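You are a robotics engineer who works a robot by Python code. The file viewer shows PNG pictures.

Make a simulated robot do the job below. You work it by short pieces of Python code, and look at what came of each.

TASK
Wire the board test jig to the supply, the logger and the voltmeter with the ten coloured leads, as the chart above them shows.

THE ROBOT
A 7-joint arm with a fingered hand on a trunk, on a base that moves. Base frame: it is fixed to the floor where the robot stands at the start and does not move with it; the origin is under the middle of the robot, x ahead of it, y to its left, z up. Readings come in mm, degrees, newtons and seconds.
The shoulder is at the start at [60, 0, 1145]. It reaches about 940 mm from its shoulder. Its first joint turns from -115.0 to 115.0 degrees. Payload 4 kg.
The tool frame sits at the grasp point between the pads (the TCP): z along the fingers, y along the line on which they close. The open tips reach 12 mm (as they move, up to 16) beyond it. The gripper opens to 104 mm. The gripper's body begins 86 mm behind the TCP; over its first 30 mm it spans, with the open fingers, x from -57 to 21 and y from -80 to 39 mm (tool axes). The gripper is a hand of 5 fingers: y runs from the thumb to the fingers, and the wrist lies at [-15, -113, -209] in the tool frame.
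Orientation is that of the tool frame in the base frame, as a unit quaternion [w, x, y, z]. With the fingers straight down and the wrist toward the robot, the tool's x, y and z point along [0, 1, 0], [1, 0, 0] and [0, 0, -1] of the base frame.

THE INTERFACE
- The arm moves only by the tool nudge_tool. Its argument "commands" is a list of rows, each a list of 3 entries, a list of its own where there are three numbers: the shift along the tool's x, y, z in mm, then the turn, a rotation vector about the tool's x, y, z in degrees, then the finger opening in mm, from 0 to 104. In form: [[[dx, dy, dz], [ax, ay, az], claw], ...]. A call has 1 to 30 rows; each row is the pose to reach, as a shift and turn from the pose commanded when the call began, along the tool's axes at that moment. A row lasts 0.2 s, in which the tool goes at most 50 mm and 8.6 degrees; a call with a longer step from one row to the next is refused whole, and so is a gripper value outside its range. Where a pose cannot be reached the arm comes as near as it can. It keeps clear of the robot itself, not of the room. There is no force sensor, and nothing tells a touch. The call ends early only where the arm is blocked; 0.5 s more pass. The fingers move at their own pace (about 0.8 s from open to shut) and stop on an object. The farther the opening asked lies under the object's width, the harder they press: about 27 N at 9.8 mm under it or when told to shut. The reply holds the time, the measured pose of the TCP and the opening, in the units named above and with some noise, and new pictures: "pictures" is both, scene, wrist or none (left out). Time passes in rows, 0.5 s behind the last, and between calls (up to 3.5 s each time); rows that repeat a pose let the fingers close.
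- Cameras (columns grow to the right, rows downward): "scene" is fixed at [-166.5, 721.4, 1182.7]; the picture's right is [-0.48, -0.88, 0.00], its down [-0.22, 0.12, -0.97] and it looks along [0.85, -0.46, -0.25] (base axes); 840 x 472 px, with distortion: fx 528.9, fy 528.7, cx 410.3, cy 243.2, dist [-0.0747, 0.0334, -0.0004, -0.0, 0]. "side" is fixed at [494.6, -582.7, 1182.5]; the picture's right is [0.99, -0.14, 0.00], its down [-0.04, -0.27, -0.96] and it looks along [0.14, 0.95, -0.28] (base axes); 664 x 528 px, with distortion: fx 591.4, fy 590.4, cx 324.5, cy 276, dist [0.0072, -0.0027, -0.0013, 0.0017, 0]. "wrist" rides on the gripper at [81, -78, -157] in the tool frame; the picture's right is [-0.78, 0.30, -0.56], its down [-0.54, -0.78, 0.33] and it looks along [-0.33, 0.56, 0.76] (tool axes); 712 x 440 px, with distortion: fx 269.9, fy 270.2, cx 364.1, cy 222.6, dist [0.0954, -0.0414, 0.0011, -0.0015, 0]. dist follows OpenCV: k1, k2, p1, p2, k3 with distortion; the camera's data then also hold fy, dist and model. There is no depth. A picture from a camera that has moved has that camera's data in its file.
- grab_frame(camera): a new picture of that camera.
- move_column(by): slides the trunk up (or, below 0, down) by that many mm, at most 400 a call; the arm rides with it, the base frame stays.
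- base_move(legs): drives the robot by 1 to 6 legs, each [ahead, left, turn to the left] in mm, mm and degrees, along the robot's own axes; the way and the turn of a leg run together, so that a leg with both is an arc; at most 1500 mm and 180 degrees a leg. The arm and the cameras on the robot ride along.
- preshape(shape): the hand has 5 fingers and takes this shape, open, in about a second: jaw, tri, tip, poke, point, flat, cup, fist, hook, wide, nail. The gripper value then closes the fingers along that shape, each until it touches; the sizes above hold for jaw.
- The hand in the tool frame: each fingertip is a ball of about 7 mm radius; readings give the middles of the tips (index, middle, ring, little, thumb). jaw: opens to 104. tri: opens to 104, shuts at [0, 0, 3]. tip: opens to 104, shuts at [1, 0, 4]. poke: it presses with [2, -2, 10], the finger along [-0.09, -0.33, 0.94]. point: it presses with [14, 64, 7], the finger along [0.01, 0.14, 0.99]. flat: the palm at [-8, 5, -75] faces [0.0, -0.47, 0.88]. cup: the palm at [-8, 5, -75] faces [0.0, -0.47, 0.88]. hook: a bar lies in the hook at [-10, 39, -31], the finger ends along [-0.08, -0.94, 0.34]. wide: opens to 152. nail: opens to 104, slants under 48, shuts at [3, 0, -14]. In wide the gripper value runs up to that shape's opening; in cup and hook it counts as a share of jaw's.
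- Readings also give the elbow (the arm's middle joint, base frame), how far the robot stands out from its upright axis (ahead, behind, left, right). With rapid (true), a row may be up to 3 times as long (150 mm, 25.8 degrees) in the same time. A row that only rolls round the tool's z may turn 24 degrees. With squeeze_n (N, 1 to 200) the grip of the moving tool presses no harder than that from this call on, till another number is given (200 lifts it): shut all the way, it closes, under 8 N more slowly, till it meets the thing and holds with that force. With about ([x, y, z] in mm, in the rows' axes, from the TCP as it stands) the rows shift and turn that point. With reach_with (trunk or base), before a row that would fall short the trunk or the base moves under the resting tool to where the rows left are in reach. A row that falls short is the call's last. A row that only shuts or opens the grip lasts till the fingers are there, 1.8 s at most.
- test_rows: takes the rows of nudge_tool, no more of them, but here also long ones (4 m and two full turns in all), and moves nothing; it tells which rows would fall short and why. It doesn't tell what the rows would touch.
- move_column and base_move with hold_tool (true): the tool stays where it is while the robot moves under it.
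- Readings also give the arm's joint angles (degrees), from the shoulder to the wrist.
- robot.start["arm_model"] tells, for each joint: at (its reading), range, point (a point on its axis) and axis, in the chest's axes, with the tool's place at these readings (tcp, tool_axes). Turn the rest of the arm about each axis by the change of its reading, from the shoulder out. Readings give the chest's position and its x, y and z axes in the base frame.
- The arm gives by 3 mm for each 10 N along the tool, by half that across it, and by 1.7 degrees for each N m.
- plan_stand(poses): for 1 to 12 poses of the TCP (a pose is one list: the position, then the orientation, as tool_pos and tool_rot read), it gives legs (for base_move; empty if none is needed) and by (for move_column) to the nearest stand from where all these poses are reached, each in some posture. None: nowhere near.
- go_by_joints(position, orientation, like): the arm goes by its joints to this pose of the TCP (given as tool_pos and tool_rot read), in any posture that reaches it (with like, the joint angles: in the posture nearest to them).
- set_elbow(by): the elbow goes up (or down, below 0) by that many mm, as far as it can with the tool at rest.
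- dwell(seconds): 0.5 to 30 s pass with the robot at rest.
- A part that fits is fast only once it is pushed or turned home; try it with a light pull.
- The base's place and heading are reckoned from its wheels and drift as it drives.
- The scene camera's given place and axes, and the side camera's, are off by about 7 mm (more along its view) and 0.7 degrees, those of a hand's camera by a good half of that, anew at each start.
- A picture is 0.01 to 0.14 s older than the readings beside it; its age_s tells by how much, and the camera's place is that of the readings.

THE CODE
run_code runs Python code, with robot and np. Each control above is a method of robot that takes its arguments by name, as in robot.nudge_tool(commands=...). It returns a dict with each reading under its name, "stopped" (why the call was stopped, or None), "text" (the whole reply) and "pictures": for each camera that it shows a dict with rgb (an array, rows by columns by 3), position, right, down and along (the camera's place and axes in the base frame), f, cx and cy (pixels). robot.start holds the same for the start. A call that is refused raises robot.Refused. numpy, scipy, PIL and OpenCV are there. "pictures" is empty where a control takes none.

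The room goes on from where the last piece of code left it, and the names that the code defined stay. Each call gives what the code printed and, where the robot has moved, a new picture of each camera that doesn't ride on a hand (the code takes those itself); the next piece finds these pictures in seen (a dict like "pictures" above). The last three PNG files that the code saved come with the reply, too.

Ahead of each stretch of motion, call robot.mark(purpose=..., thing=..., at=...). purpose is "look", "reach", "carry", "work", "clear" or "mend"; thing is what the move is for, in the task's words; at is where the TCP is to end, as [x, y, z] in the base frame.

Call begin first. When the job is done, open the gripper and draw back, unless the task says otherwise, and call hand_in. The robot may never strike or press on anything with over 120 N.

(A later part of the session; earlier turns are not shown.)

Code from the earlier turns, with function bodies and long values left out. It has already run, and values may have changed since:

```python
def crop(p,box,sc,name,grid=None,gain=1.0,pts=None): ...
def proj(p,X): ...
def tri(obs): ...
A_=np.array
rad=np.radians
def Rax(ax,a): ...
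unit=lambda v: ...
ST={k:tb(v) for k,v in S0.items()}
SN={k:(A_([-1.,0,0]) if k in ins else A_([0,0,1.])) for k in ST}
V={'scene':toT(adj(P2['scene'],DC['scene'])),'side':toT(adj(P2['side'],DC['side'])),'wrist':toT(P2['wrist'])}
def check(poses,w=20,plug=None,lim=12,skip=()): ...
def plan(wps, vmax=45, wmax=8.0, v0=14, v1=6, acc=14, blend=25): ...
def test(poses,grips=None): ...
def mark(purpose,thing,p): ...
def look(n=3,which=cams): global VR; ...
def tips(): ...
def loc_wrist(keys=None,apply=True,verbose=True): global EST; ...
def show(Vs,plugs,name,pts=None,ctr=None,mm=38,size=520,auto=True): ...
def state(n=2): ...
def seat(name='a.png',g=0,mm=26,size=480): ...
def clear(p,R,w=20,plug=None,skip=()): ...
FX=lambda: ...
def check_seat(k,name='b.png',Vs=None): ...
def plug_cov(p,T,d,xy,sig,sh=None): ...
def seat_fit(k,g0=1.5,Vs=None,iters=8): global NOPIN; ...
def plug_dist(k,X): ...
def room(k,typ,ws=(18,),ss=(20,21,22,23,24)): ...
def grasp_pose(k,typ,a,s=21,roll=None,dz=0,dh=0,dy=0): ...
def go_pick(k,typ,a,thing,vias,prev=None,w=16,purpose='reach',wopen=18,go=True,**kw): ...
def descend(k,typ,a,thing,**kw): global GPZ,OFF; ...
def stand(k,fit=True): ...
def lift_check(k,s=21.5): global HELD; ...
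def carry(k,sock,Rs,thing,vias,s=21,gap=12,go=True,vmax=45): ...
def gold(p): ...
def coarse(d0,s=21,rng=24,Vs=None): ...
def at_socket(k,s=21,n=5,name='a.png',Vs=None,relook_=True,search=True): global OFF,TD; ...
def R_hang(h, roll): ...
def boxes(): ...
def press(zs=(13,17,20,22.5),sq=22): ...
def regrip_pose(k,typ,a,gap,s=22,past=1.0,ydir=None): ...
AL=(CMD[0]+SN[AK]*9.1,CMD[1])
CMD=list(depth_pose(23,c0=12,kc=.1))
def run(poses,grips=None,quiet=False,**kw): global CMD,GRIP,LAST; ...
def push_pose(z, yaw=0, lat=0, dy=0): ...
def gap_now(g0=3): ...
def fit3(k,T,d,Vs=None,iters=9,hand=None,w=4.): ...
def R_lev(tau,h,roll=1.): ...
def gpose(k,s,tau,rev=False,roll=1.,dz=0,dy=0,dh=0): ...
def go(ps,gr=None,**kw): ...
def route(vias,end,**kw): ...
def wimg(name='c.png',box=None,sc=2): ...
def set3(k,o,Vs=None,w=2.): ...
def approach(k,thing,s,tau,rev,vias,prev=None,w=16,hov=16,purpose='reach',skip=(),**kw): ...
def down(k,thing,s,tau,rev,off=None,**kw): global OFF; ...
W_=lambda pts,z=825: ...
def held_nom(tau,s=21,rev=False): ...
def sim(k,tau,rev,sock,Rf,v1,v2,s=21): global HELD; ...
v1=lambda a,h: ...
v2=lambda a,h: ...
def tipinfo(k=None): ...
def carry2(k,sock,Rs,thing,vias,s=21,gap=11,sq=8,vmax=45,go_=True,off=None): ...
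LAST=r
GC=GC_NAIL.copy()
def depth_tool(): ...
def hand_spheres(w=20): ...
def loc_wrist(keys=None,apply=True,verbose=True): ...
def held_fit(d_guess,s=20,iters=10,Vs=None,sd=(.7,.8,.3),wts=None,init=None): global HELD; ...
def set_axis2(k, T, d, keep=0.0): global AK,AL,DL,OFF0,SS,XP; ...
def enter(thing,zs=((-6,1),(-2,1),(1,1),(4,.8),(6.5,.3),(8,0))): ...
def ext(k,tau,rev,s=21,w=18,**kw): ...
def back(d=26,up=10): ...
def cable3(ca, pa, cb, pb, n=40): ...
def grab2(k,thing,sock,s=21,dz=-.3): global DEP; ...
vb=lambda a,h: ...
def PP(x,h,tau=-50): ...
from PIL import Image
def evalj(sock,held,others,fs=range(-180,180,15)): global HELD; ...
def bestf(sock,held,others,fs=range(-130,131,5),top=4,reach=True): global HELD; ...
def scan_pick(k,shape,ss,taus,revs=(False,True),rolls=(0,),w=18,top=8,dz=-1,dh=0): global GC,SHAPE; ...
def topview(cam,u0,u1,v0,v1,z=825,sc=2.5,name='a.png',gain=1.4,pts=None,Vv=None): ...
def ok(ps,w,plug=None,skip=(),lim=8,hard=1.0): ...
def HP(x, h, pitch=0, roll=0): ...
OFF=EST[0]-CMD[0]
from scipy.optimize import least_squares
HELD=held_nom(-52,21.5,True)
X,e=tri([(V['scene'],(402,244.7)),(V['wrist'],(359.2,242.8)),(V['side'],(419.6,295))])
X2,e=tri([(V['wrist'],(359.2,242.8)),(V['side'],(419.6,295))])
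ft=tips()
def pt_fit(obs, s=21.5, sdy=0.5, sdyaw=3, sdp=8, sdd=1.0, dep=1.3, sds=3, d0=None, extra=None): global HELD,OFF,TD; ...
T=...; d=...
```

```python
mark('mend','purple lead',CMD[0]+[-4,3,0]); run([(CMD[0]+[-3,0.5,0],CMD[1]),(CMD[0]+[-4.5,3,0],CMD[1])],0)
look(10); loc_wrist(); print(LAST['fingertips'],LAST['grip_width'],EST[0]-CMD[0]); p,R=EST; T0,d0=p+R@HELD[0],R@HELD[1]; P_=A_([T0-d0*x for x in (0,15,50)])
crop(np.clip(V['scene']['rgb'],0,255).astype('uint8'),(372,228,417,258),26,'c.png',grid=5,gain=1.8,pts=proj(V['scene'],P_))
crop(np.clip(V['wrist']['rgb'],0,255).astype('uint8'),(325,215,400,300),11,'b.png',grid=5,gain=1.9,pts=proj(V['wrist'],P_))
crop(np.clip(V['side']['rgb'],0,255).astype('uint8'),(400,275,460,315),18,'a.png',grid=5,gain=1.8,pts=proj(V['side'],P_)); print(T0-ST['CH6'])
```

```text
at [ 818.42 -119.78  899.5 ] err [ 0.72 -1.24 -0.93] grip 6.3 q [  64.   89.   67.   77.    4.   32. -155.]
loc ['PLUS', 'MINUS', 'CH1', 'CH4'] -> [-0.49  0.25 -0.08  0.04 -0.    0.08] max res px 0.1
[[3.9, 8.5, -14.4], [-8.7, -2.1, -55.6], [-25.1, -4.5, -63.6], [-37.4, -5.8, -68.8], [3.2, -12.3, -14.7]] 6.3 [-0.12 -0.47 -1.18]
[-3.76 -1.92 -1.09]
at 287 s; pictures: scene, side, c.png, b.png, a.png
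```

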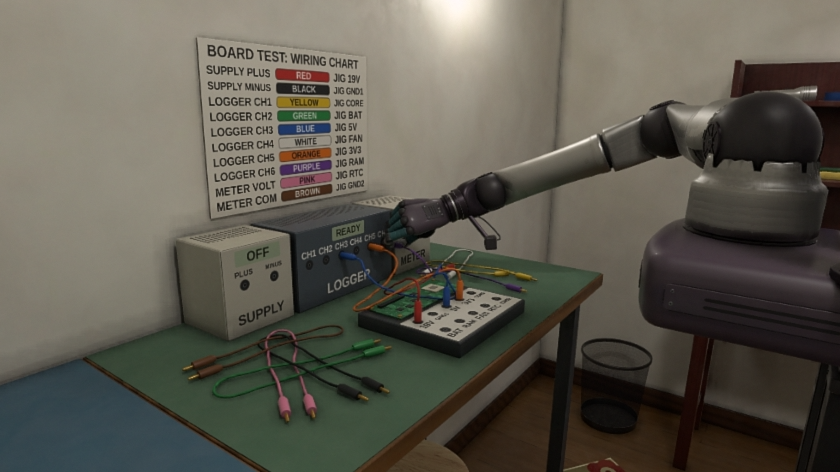

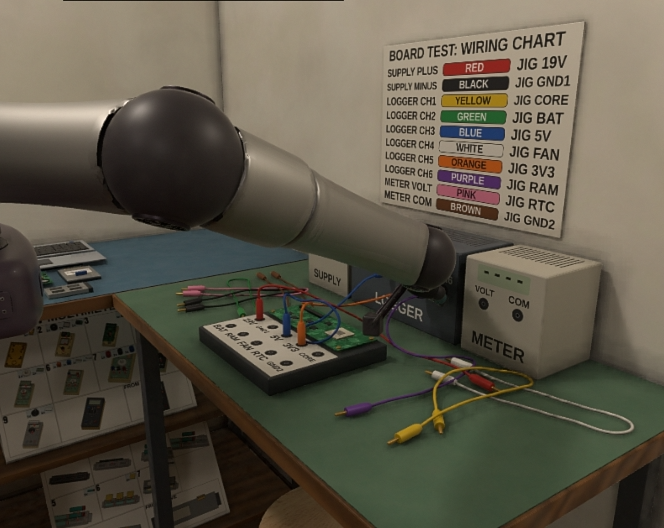

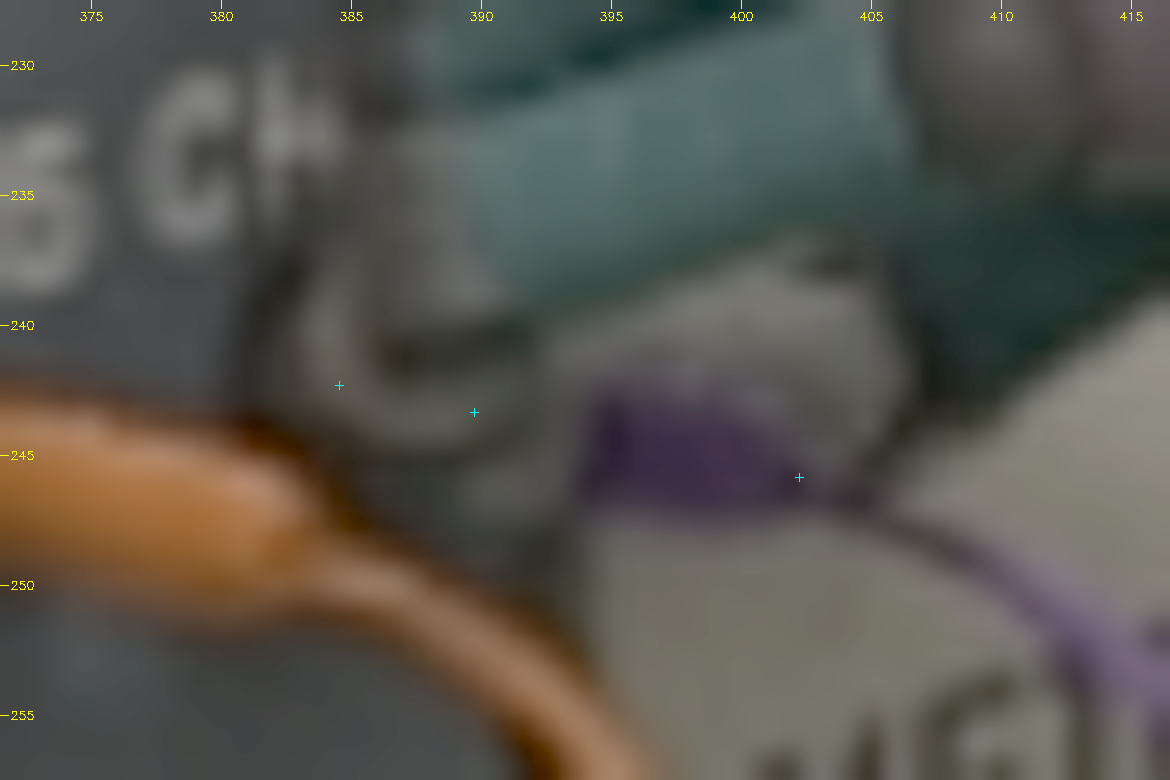

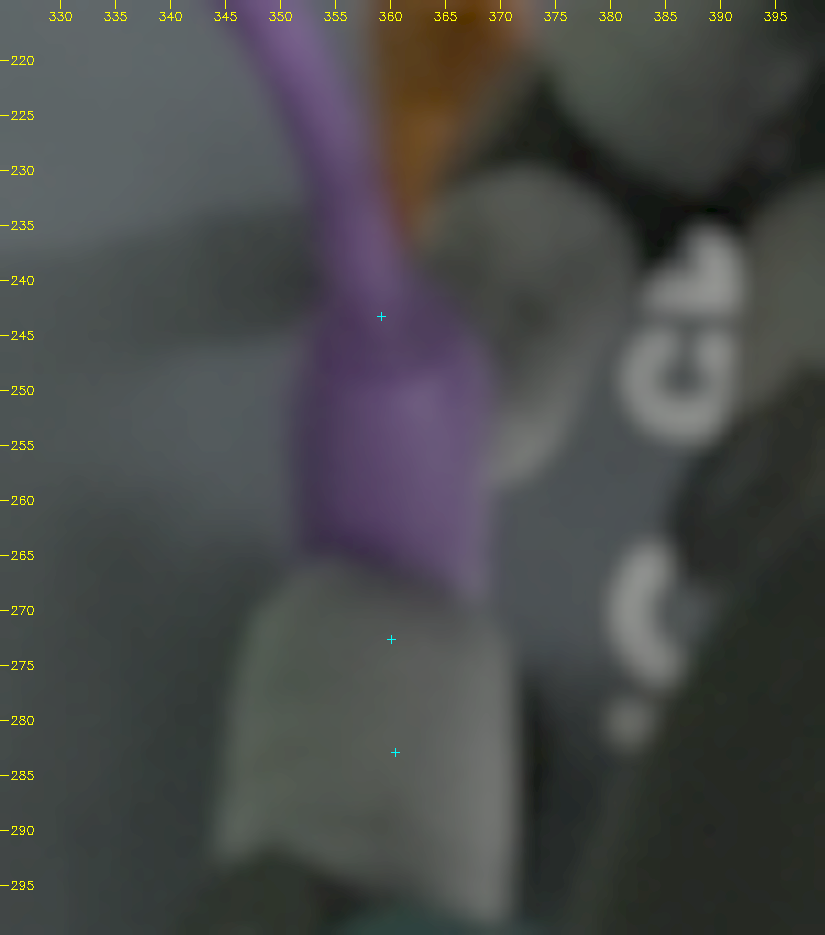

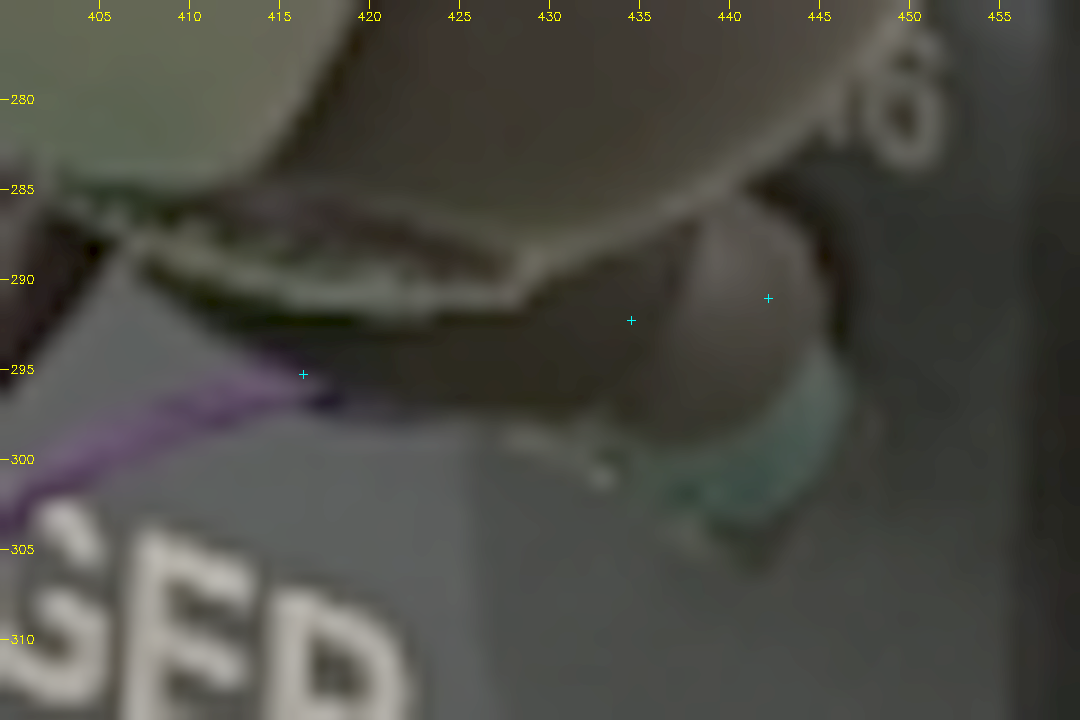

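```python
OFF=EST[0]-CMD[0]; p,R=EST; T0=p+R@HELD[0]
dR=Rax([1,0,0],5)@Rax([0,0,1],13); Tn=ST['CH6']+[-6,0,0]; g=(Tn+dR@(CMD[0]-T0),dR@CMD[1])
ps=plan([CMD,g],wmax=6,v0=20,v1=20)
if ok(ps,10,HELD,lim=12):
    go(ps,0); look(10); loc_wrist(); print(LAST['fingertips'],LAST['grip_width'],EST[0]-CMD[0]); p,R=EST; T0,d0=p+R@HELD[0],R@HELD[1]; P_=A_([T0-d0*x for x in (0,15,50)])
    crop(np.clip(V['scene']['rgb'],0,255).astype('uint8'),(372,228,417,258),26,'c.png',grid=5,gain=1.8,pts=proj(V['scene'],P_))
    crop(np.clip(V['wrist']['rgb'],0,255).astype('uint8'),(325,215,400,300),11,'b.png',grid=5,gain=1.9,pts=proj(V['wrist'],P_))
    crop(np.clip(V['side']['rgb'],0,255).astype('uint8'),(400,275,460,315),18,'a.png',grid=5,gain=1.8,pts=proj(V['side'],P_)); print(T0-ST['CH6'])
```

```text
4 {('instr', 'pin'): (4.4, 0), ('CH5', 'index'): (4.6, 0)} reach ok
at [ 813.91 -120.14  901.8 ] err [-0.53 -0.34  0.03] grip 6.4 q [  59.   92.   66.   63.    5.   55. -158.]
loc ['PLUS', 'MINUS'] -> [-0.15  0.07  0.22  0.04 -0.    0.02] max res px 0.1
[[3.9, 8.5, -14.4], [-8.7, -2.1, -55.6], [-25.1, -4.5, -63.6], [-37.4, -5.8, -68.8], [3.2, -12.3, -14.7]] 6.4 [-1.04  0.15 -0.02]
[-7.03  0.49  1.19]
at 288 s; pictures: scene, side, c.png, b.png, a.png
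```

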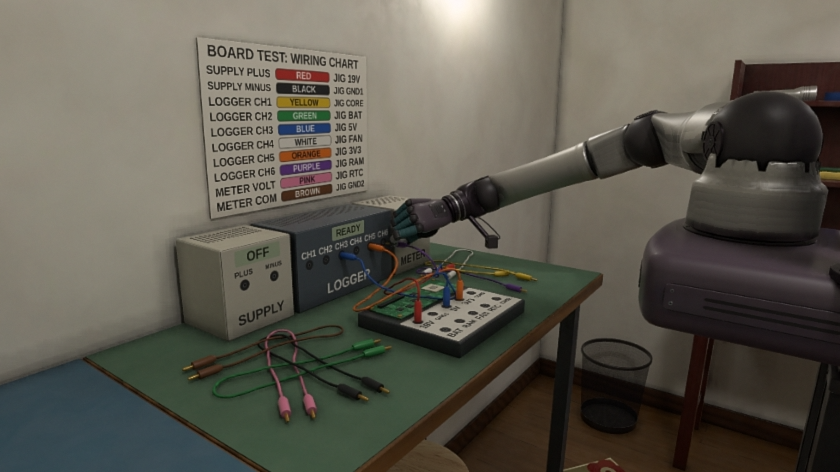

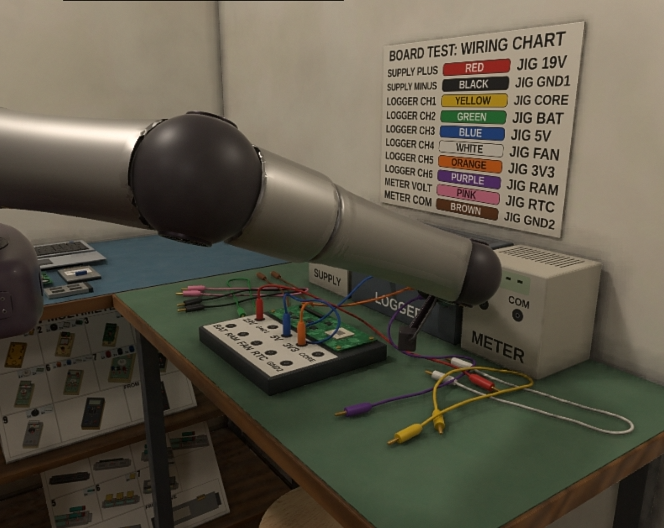

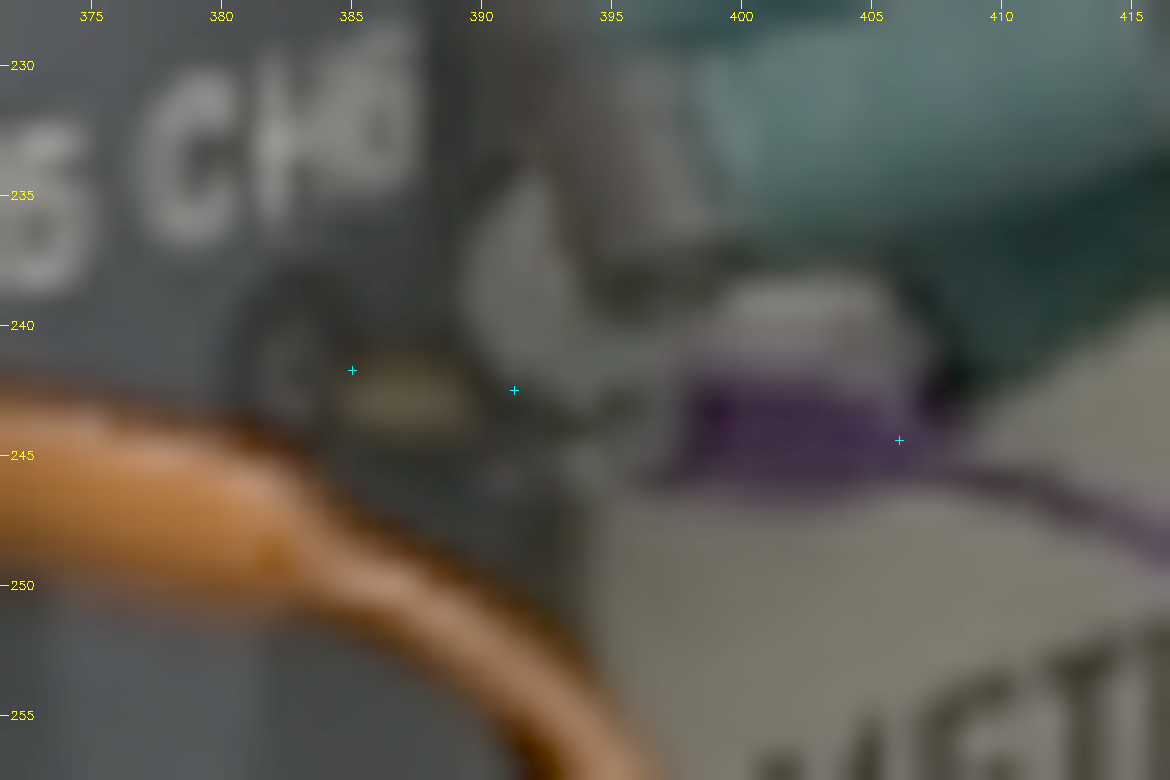

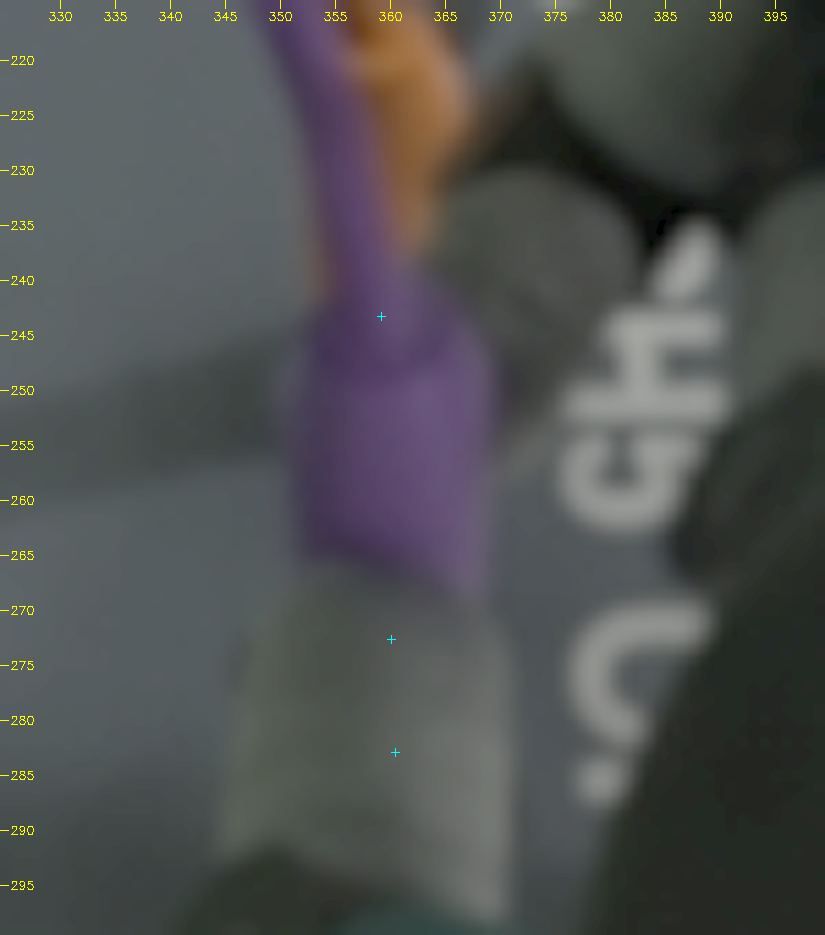

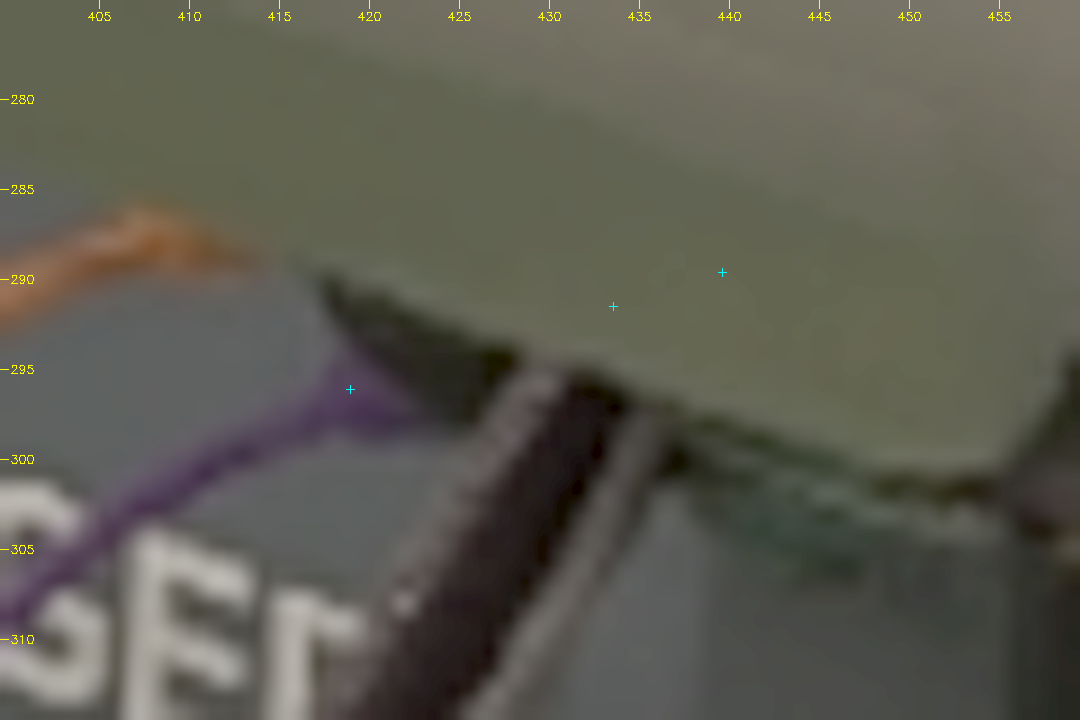

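```python
look(25); loc_wrist(); im=V['scene']['rgb'].astype(float); np.set_printoptions(linewidth=200)
print(np.arange(379,394)); 
for y in range(238,248): print(y,(im[y,379:394,0]-im[y,379:394,2]).round().astype(int), im[y,379:394].mean(1).round().astype(int))
print(proj(V['scene'],ST['CH6']))
J=A_([proj(V['scene'],ST['CH6']+e)[0]-proj(V['scene'],ST['CH6'])[0] for e in np.eye(3)]); print(J)
```

```text
loc ['PLUS', 'MINUS'] -> [-0.15  0.07  0.22  0.04 -0.    0.02] max res px 0.1
[379 380 381 382 383 384 385 386 387 388 389 390 391 392 393]
238 [-2 -2 -2 -1  0  0 -1  0  0  0  1  3  5  6  5] [31 31 30 22 17 16 18 19 18 17 20 40 46 48 44]
239 [-3 -2 -1  0  0  1  1  0  0  1  2  3  4  5  5] [32 31 22 16 15 13 15 18 18 17 21 40 45 44 44]
240 [-2 -2  0  1  2  2  1  1  1  2  2  3  3  4  4] [32 27 17 17 19 13 13 16 16 15 16 33 45 45 42]
241 [-3 -2  0  2  2  3  4  7  7  6  5  4  4  4  4] [33 24 17 23 21 16 11 15 16 13 12 21 40 44 42]
242 [ 0  0  1  2  3  5  9 13 15 13 10  5  3  4  4] [32 23 18 25 18 17 17 22 23 21 17 12 24 30 38]
243 [ 9  7  5  4  4  6 11 15 18 16 12  6  3  3  4] [28 20 16 23 25 16 25 33 33 31 24 13 12 16 23]
244 [36 28 21 14  8  5  6 10 12 12  9  5  3  3  4] [35 25 13 13 15 13 17 20 22 21 19 15 13 15 15]
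245 [73 63 51 36 20  9  4  4  5  4  4  3  2  2  4] [79 59 38 25 14 14 15 13 13 12 12 15 18 19 26]
246 [101  95  84  65  42  21   8   3   1   1   1   1   2   3   4] [84 89 95 73 38 21 16 16 15 14 13 18 24 20 22]
247 [106 106 101  87  66  42  21  10   4   1   1   1   2   3   4] [72 78 85 85 61 32 17 16 16 16 15 16 16 15 15]
[[382.58 241.75]]
[[-0.37 -0.07]
 [-0.3   0.09]
 [-0.   -0.46]]
at 288 s; pictures: none, as the robot has not moved
```

```python
T,d=pt_fit([('scene',0,(384.3,242.55),.35),('scene',50,(406.3,244.4),.6),('wrist',50,(359.2,243.2),.6),('side',50,(418.8,296.2),.7)],s=14,sdyaw=6)
print(T-ST['CH6'],d, proj(V['wrist'],A_([T-d*x for x in (25,32,40)]))); show(V,[(T,d)],'a.png',np.vstack([tips(),ST['CH6']]),mm=34,ctr=T-d*28,size=480)
w=V['wrist']['rgb'].astype(float)
for y in (250,256,262): print(y,(w[y,346:374,2]+w[y,346:374,0]-2*w[y,346:374,1]).round().astype(int))
print(np.arange(346,374))
```

```text
x [ 1.95  0.45 13.3   2.   -3.04] sd [0.35 0.42 0.79 0.94 2.04] res [ 1.06 -0.11 -0.48  0.03 -0.07  0.47  0.39 -0.15] tip sd [0.93 1.18 0.75]
[-7.08  1.91 -0.17] [ 0.99  0.15 -0.04] [[358.88 264.35]
 [358.95 258.97]
 [359.04 252.39]]
250 [-4 -4 -1  1  4 10 15 20 25 29 32 36 39 43 44 45 46 46 46 46 45 40 34 23 12  3  0 -3]
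256 [-3 -3 -2  1  4 11 16 21 23 28 31 36 39 41 42 44 44 45 46 46 43 37 26 16  5 -1 -3 -5]
262 [-3 -3 -3 -1  2  9 14 18 22 25 30 31 34 36 37 38 42 42 43 44 40 35 27 15  5  0 -1 -2]
[346 347 348 349 350 351 352 353 354 355 356 357 358 359 360 361 362 363 364 365 366 367 368 369 370 371 372 373]
at 288 s; pictures: a.png
```

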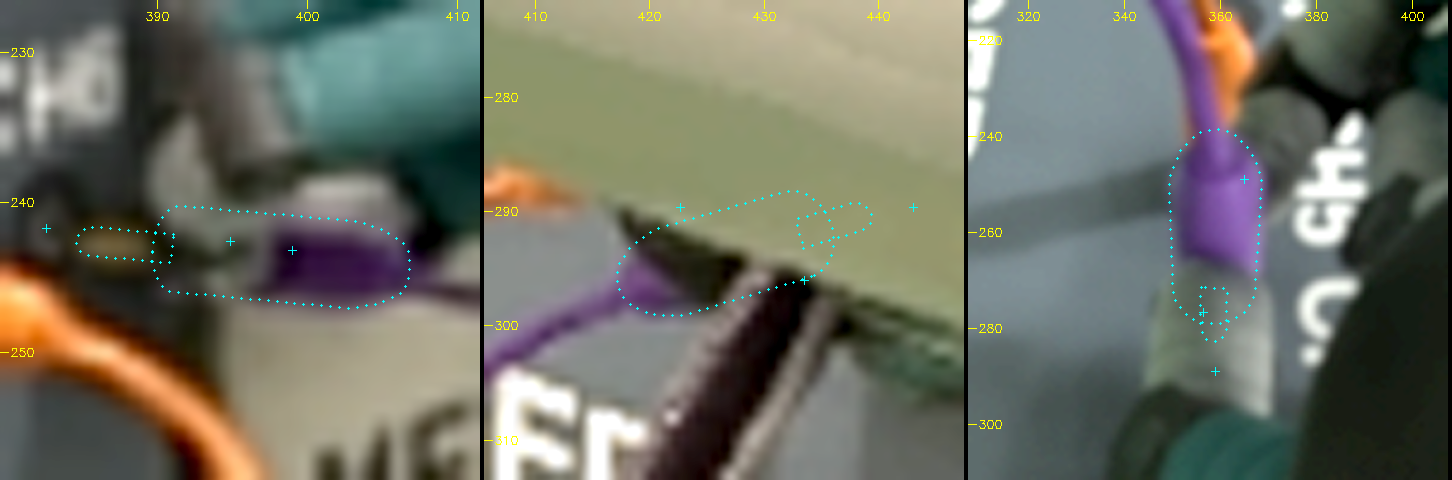

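```python
p,R=EST; T=ST['CH6']+[-6.7,2.3,-.1]; d=unit(A_([.985,.16,-.03])); HELD=((T-p)@R,d@R); OFF=EST[0]-CMD[0]
dR=Rax(R[:,1],-3.5); print((dR@d).round(3))
if (dR@d)[2]<d[2]: dR=Rax(R[:,1],3.5)
g=(ST['CH6']+[-2.3,0,0]+dR@(CMD[0]-T),dR@CMD[1]); print(dR@d,check([g],10,HELD,12))
mark('work','purple lead',g[0]+[17,0,0]); run([g],0)
def pinpix(k='CH6',cam='scene',n=20):
    look(n); loc_wrist(); p,R=EST; T0,d0=p+R@HELD[0],R@HELD[1]; im=V[cam]['rgb'].astype(float); c=proj(V[cam],T0)[0]; x0,y0=int(c[0])-4,int(c[1])-3
    print('pred tip',c,'socket',proj(V[cam],ST[k])[0],'T0',T0-ST[k]); print('   ',np.arange(x0,x0+14))
    for y in range(y0,y0+8): print(y,(im[y,x0:x0+14,0]-im[y,x0:x0+14,2]).round().astype(int), im[y,x0:x0+14].mean(1).round().astype(int))
    crop(np.clip(im,0,255).astype('uint8'),(x0-8,y0-10,x0+37,y0+20),26,'c.png',grid=5,gain=1.8,pts=proj(V[cam],A_([T0-d0*x for x in (0,15,50)])))
pinpix()
```

```text
[0.99 0.14 0.03]
[0.99 0.14 0.03] {('instr', 'pin'): (1.6, 0), ('CH5', 'index'): (11.1, 0)}
at [ 819.65 -122.27  901.7 ] err [ 0.62 -0.49  0.66] grip 6.4 q [  60.   94.   68.   63.    5.   54. -161.]
loc ['PLUS', 'MINUS'] -> [-0.44  0.16 -0.16 -0.02  0.    0.08] max res px 0.1
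pred tip [383.35 241.83] socket [382.58 241.75] T0 [-2.07  0.04  0.14]
    [379 380 381 382 383 384 385 386 387 388 389 390 391 392]
238 [-2 -2 -2  0  0  1  0  0  1  3  5  6  7  7] [31 31 29 20 16 16 17 18 18 23 49 50 48 38]
239 [-3 -2 -1  0  1  2  1  2  3  5  6  7  6  6] [32 30 22 16 14 11 13 16 17 21 49 47 46 41]
240 [-3 -2  0  1  3  5  5  5  5  6  7  7  7  6] [31 26 17 17 16 12 11 15 17 18 41 44 42 39]
241 [-3 -1  0  2  5  7 10 11  9  7  7  7  6  6] [32 24 17 22 20 21 22 22 24 15 28 40 38 38]
242 [-1  0  1  3  5  9 12 13 12  9  6  5  6  6] [31 22 17 23 17 22 23 22 22 16 17 29 31 36]
243 [10  7  6  4  4  7  9 10  9  7  6  5  5  5] [27 20 16 21 22 13 13 16 15 17 13 15 15 20]
244 [36 29 22 14  8  5  5  4  5  4  3  4  4  4] [34 24 12 11 13 10 11 14 12 15 14 13 14 17]
245 [74 64 51 36 22  9  4  1  1  1  2  3  3  4] [78 59 38 24 13 11 12 13 13 13 15 17 20 30]
at 289 s; pictures: scene, side, c.png
```

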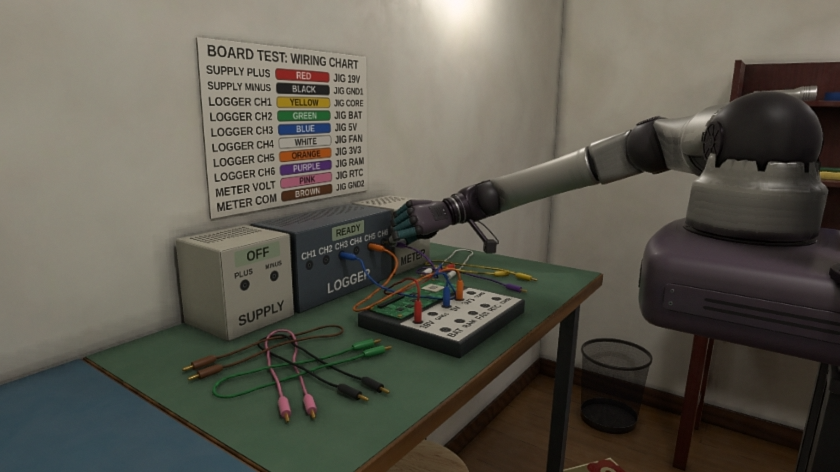

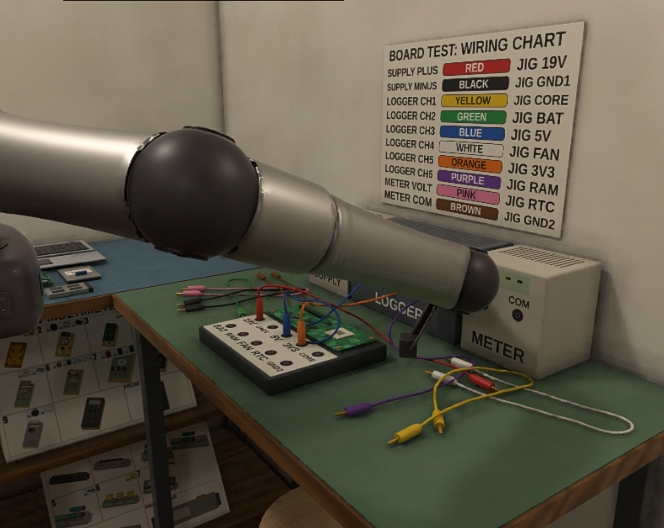

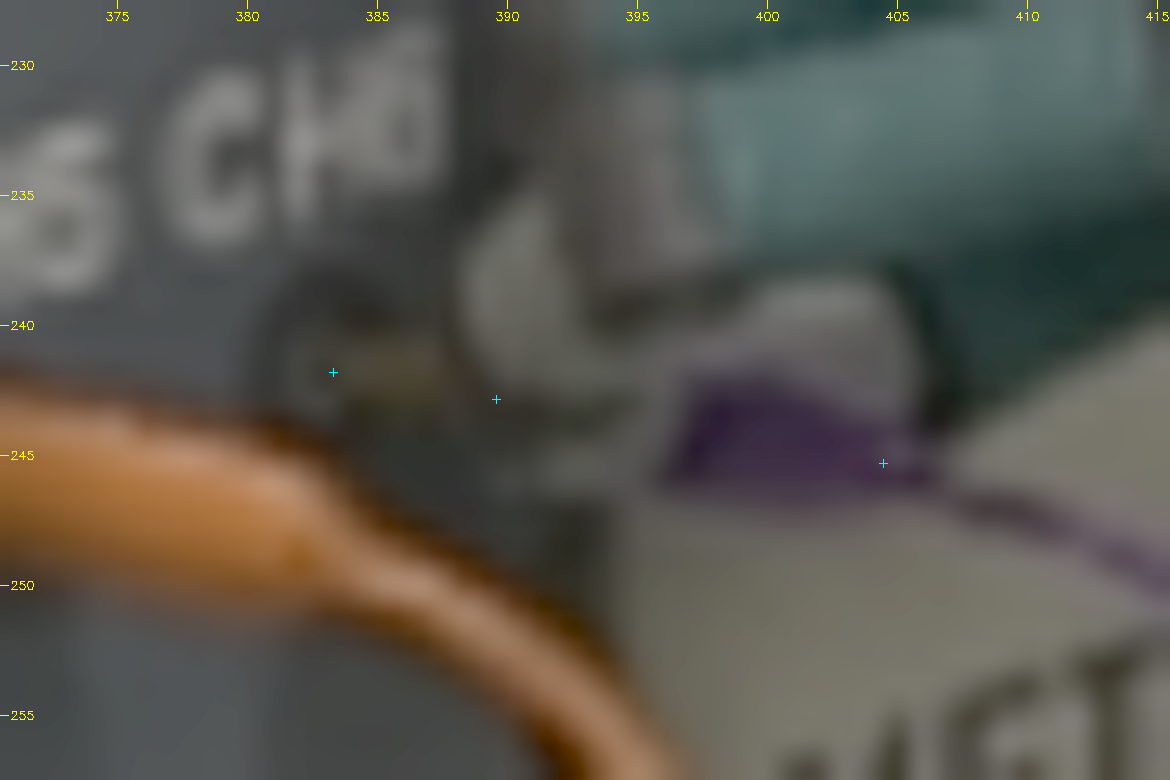

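```python
W0=V['wrist']['rgb'].astype(float); O0=EST[0]-CMD[0]
c=CMD[0]; run([(c+[1,0,-.7],CMD[1]),(c+[3.2,.1,-.7],CMD[1]),(c+[5.6,.3,-.6],CMD[1])],0); pinpix(n=10); print('give',EST[0]-CMD[0]-O0,LAST['fingertips'][0],LAST['fingertips'][4])
Image.fromarray(np.hstack([crop(np.clip(w,0,255).astype('uint8'),(335,220,385,290),11,None,grid=5,gain=1.9) for w in (W0,V['wrist']['rgb'])])).save('b.png')
```

```text
at [ 824.6  -120.57  900.8 ] err [-0.03  0.92  0.36] grip 6.4 q [  59.   94.   68.   62.    5.   54. -161.]
loc ['PLUS', 'MINUS'] -> [-0.71  0.25 -0.51 -0.08  0.    0.12] max res px 0.1
pred tip [380.94 241.8 ] socket [382.58 241.75] T0 [ 3.43  1.22 -0.4 ]
    [376 377 378 379 380 381 382 383 384 385 386 387 388 389]
238 [-3 -3 -2 -2 -2 -2 -1  1  2  4  5  6  7  6] [29 30 29 29 28 25 17 13 13 14 32 45 43 44]
239 [-3 -3 -3 -3 -3 -1  1  2  4  4  5  7  7  7] [30 31 31 31 30 19 13 11 10 12 28 40 38 42]
240 [-3 -3 -3 -3 -2  0  2  5  6  6  6  6  6  7] [29 30 30 31 26 15 12 15 11 10 23 37 35 34]
241 [-2 -3 -3 -2 -1  2  4  8  9  7  6  6  6  6] [29 30 31 30 23 14 20 25 22 14 17 31 32 30]
242 [ 4  1  0 -1  1  2  5  9 10  8  6  5  6  7] [27 28 30 30 22 15 22 19 18 14 11 17 23 27]
243 [23 17 13 10  7  6  6  7  7  6  5  5  6  6] [27 26 26 25 18 13 17 17 11 12 12 11 12 16]
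244 [58 50 43 35 28 21 14 10  6  4  4  5  5  6] [52 46 37 31 22  9  6  7  8 13 12 11 12 15]
245 [91 86 80 72 62 51 38 19 10  5  3  4  4  4] [85 89 88 74 56 36 21  8  8 14 15 14 14 21]
give [-0.09  0.87  0.05] [3.9, 8.5, -14.4] [3.2, -12.3, -14.7]
at 290 s; pictures: scene, side, c.png, b.png
```

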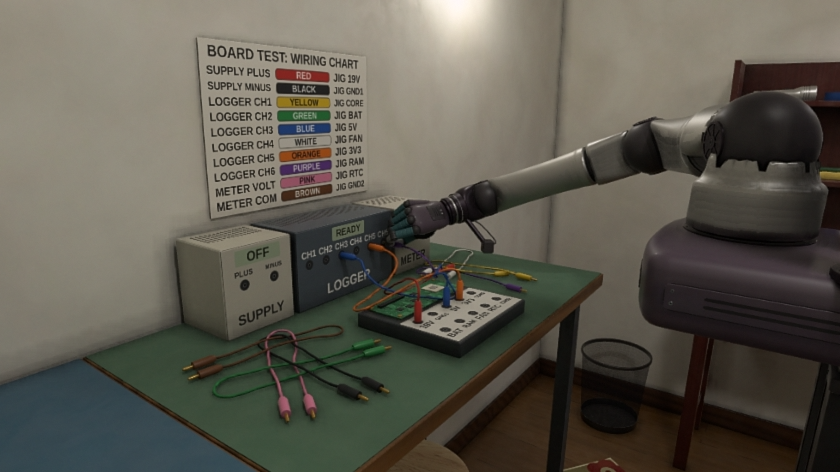

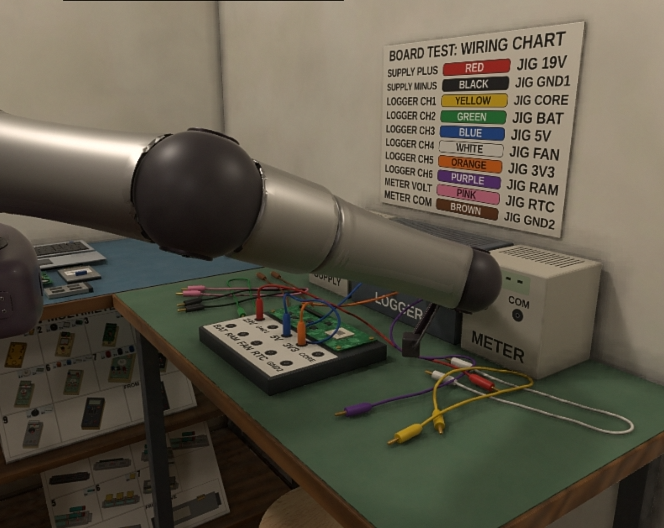

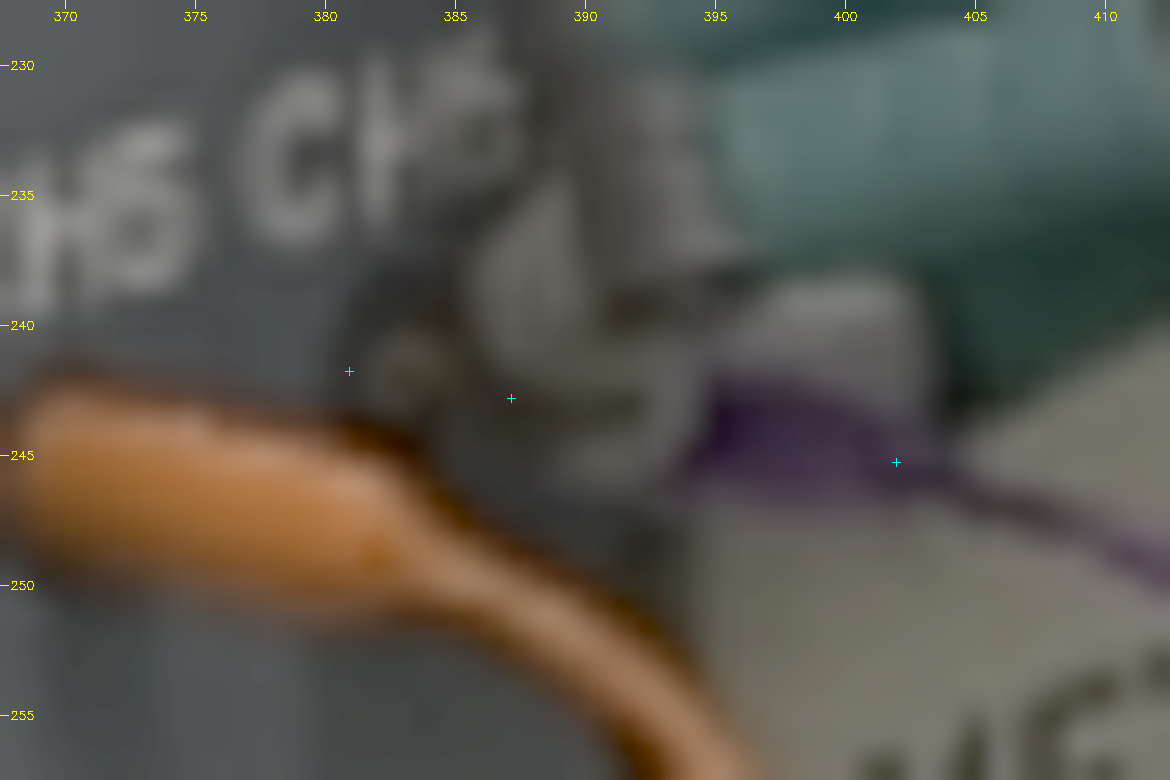

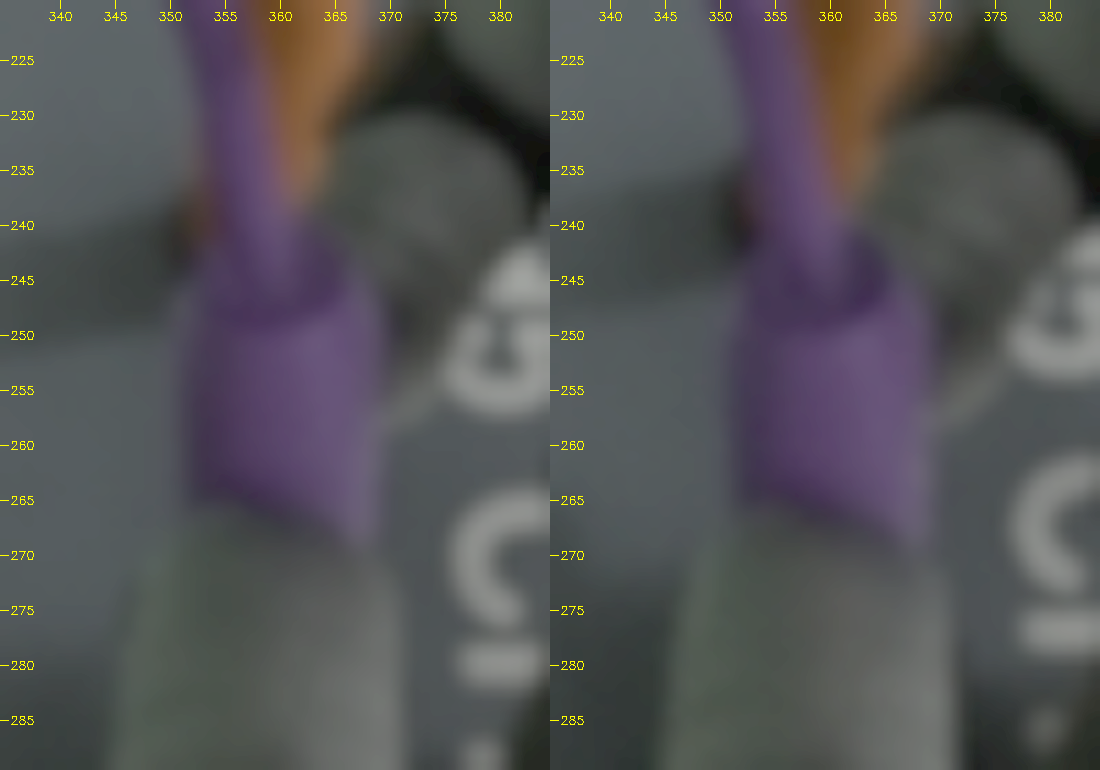

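```python
p,R=EST; T,d=p+R@HELD[0],R@HELD[1]; set_axis2('CH6',T,d,keep=5)
print(check([push_pose(18,3)],10,lim=12)); print(push_pose(3.4)[0]-CMD[0])
ps=[push_pose(4.5,5.5,-.3),push_pose(6,3.5,-.2),push_pose(8,2,0)]
if ok(ps,10,lim=10): run(ps,0); state(5); seat(g=7)
```

```text
s 13.9 turn [-0.23  2.55 -7.93] DL [-0.   -0.19  0.58] {('instr', 'lit'): (0.9, 0), ('instr', 'ring'): (3.1, 0), ('instr', 'thumb'): (6.4, 0), ('instr', 'index'): (7.0, 0), ('CH5', 'index'): (8.1, 0), ('instr', 'mid'): (10.4, 0)}
{('instr', 'lit'): (-1.2, 0), ('instr', 'ring'): (1.5, 0), ('instr', 'thumb'): (2.1, 0), ('instr', 'index'): (4.7, 0), ('instr', 'mid'): (7.8, 0), ('CH5', 'index'): (8.3, 0)}
[-0.03  1.01  0.48]
3 {('CH5', 'index'): (8.2, 2), ('instr', 'lit'): (8.5, 2)} reach ok
at [ 826.65 -120.01  900.5 ] err [-2.52  0.03 -0.56] grip 6.5 q [  61.   93.   68.   67.    6.   46. -159.]
  give 1.4 (lat -0.0, y -0.8) tips over panel [23.6  22.41] past axis [-0.89 -3.58] y [ 10.1  -10.91]
at 291 s; pictures: scene, side, a.png
```

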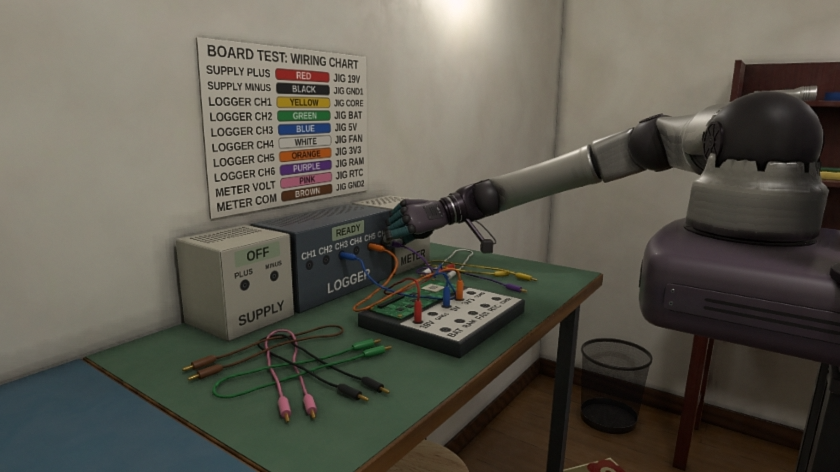

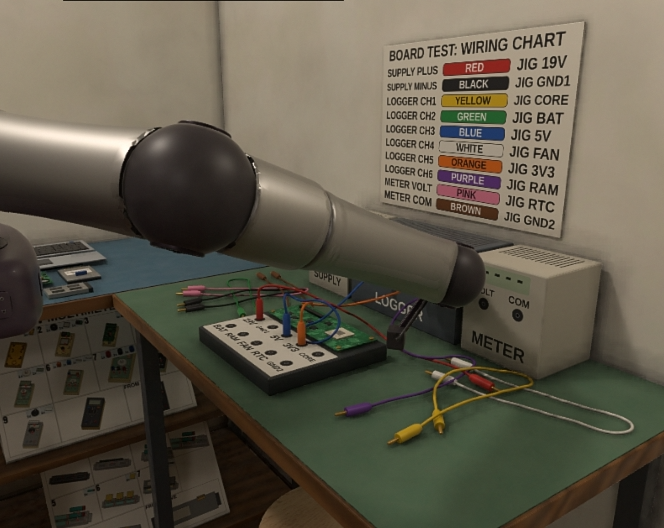

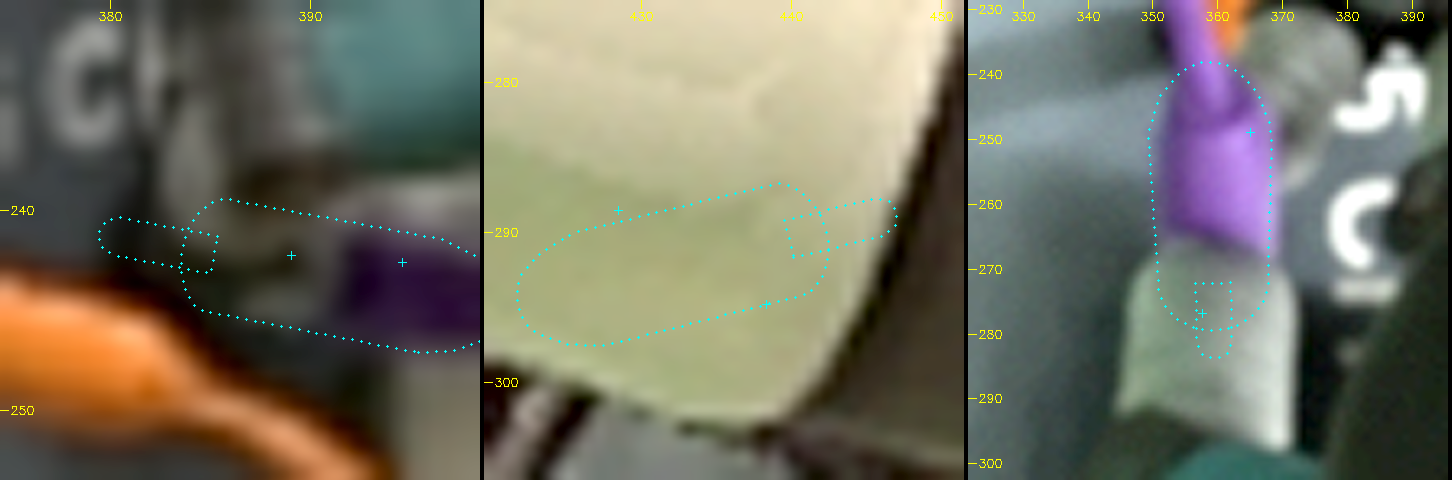

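```python
def pp(z,yaw=0,lat=0,dy=0,pit=0):
    p,R=push_pose(z,yaw,lat,dy); m=p+R@GC; n=SN[AK]; y=R[:,1]; dR=Rax(y,pit)
    if ((dR@R)[:,2]-R[:,2])@(-n)*pit<0: dR=Rax(y,-pit)
    return (m+dR@(p-m),dR@R)
ps=[pp(8,2,.6),pp(11.5,2,.7,0,1.5),pp(15.5,2,.7,0,3),pp(18.5,2,.7,0,3.5)]
print(check([pp(15,2,.7,0,3.5)],10,lim=12),test(ps)[:30])
run(ps,0,squeeze_n=22); state(8); seat(g=0); print(LAST['fingertips'])
crop(np.clip(V['scene']['rgb'],0,255).astype('uint8'),(372,228,417,258),26,'c.png',grid=5,gain=1.8,pts=proj(V['scene'],A_([ST['CH6']+SN['CH6']*x for x in (0,35)])))
```

```text
{('instr', 'lit'): (4.8, 0), ('instr', 'thumb'): (6.0, 0), ('instr', 'ring'): (6.2, 0), ('instr', 'index'): (7.4, 0), ('CH5', 'index'): (7.5, 0), ('instr', 'mid'): (11.8, 0)} every row is in reach
fingerti
at [ 837.12 -120.22  901.9 ] err [-2.92 -0.2   0.7 ] grip 5.8 q [  61.   96.   70.   66.    6.   44. -162.]
  give 2.4 (lat -0.3, y -0.4) tips over panel [13.18 13.59] past axis [-1.24 -1.69] y [ 11.75 -10.91]
[[2.6, 10.1, -14.1], [-9.0, -0.9, -58.7], [-24.9, -3.6, -64.4], [-37.0, -6.1, -69.9], [4.4, -12.5, -15.5]]
at 293 s; pictures: scene, side, a.png, c.png
```

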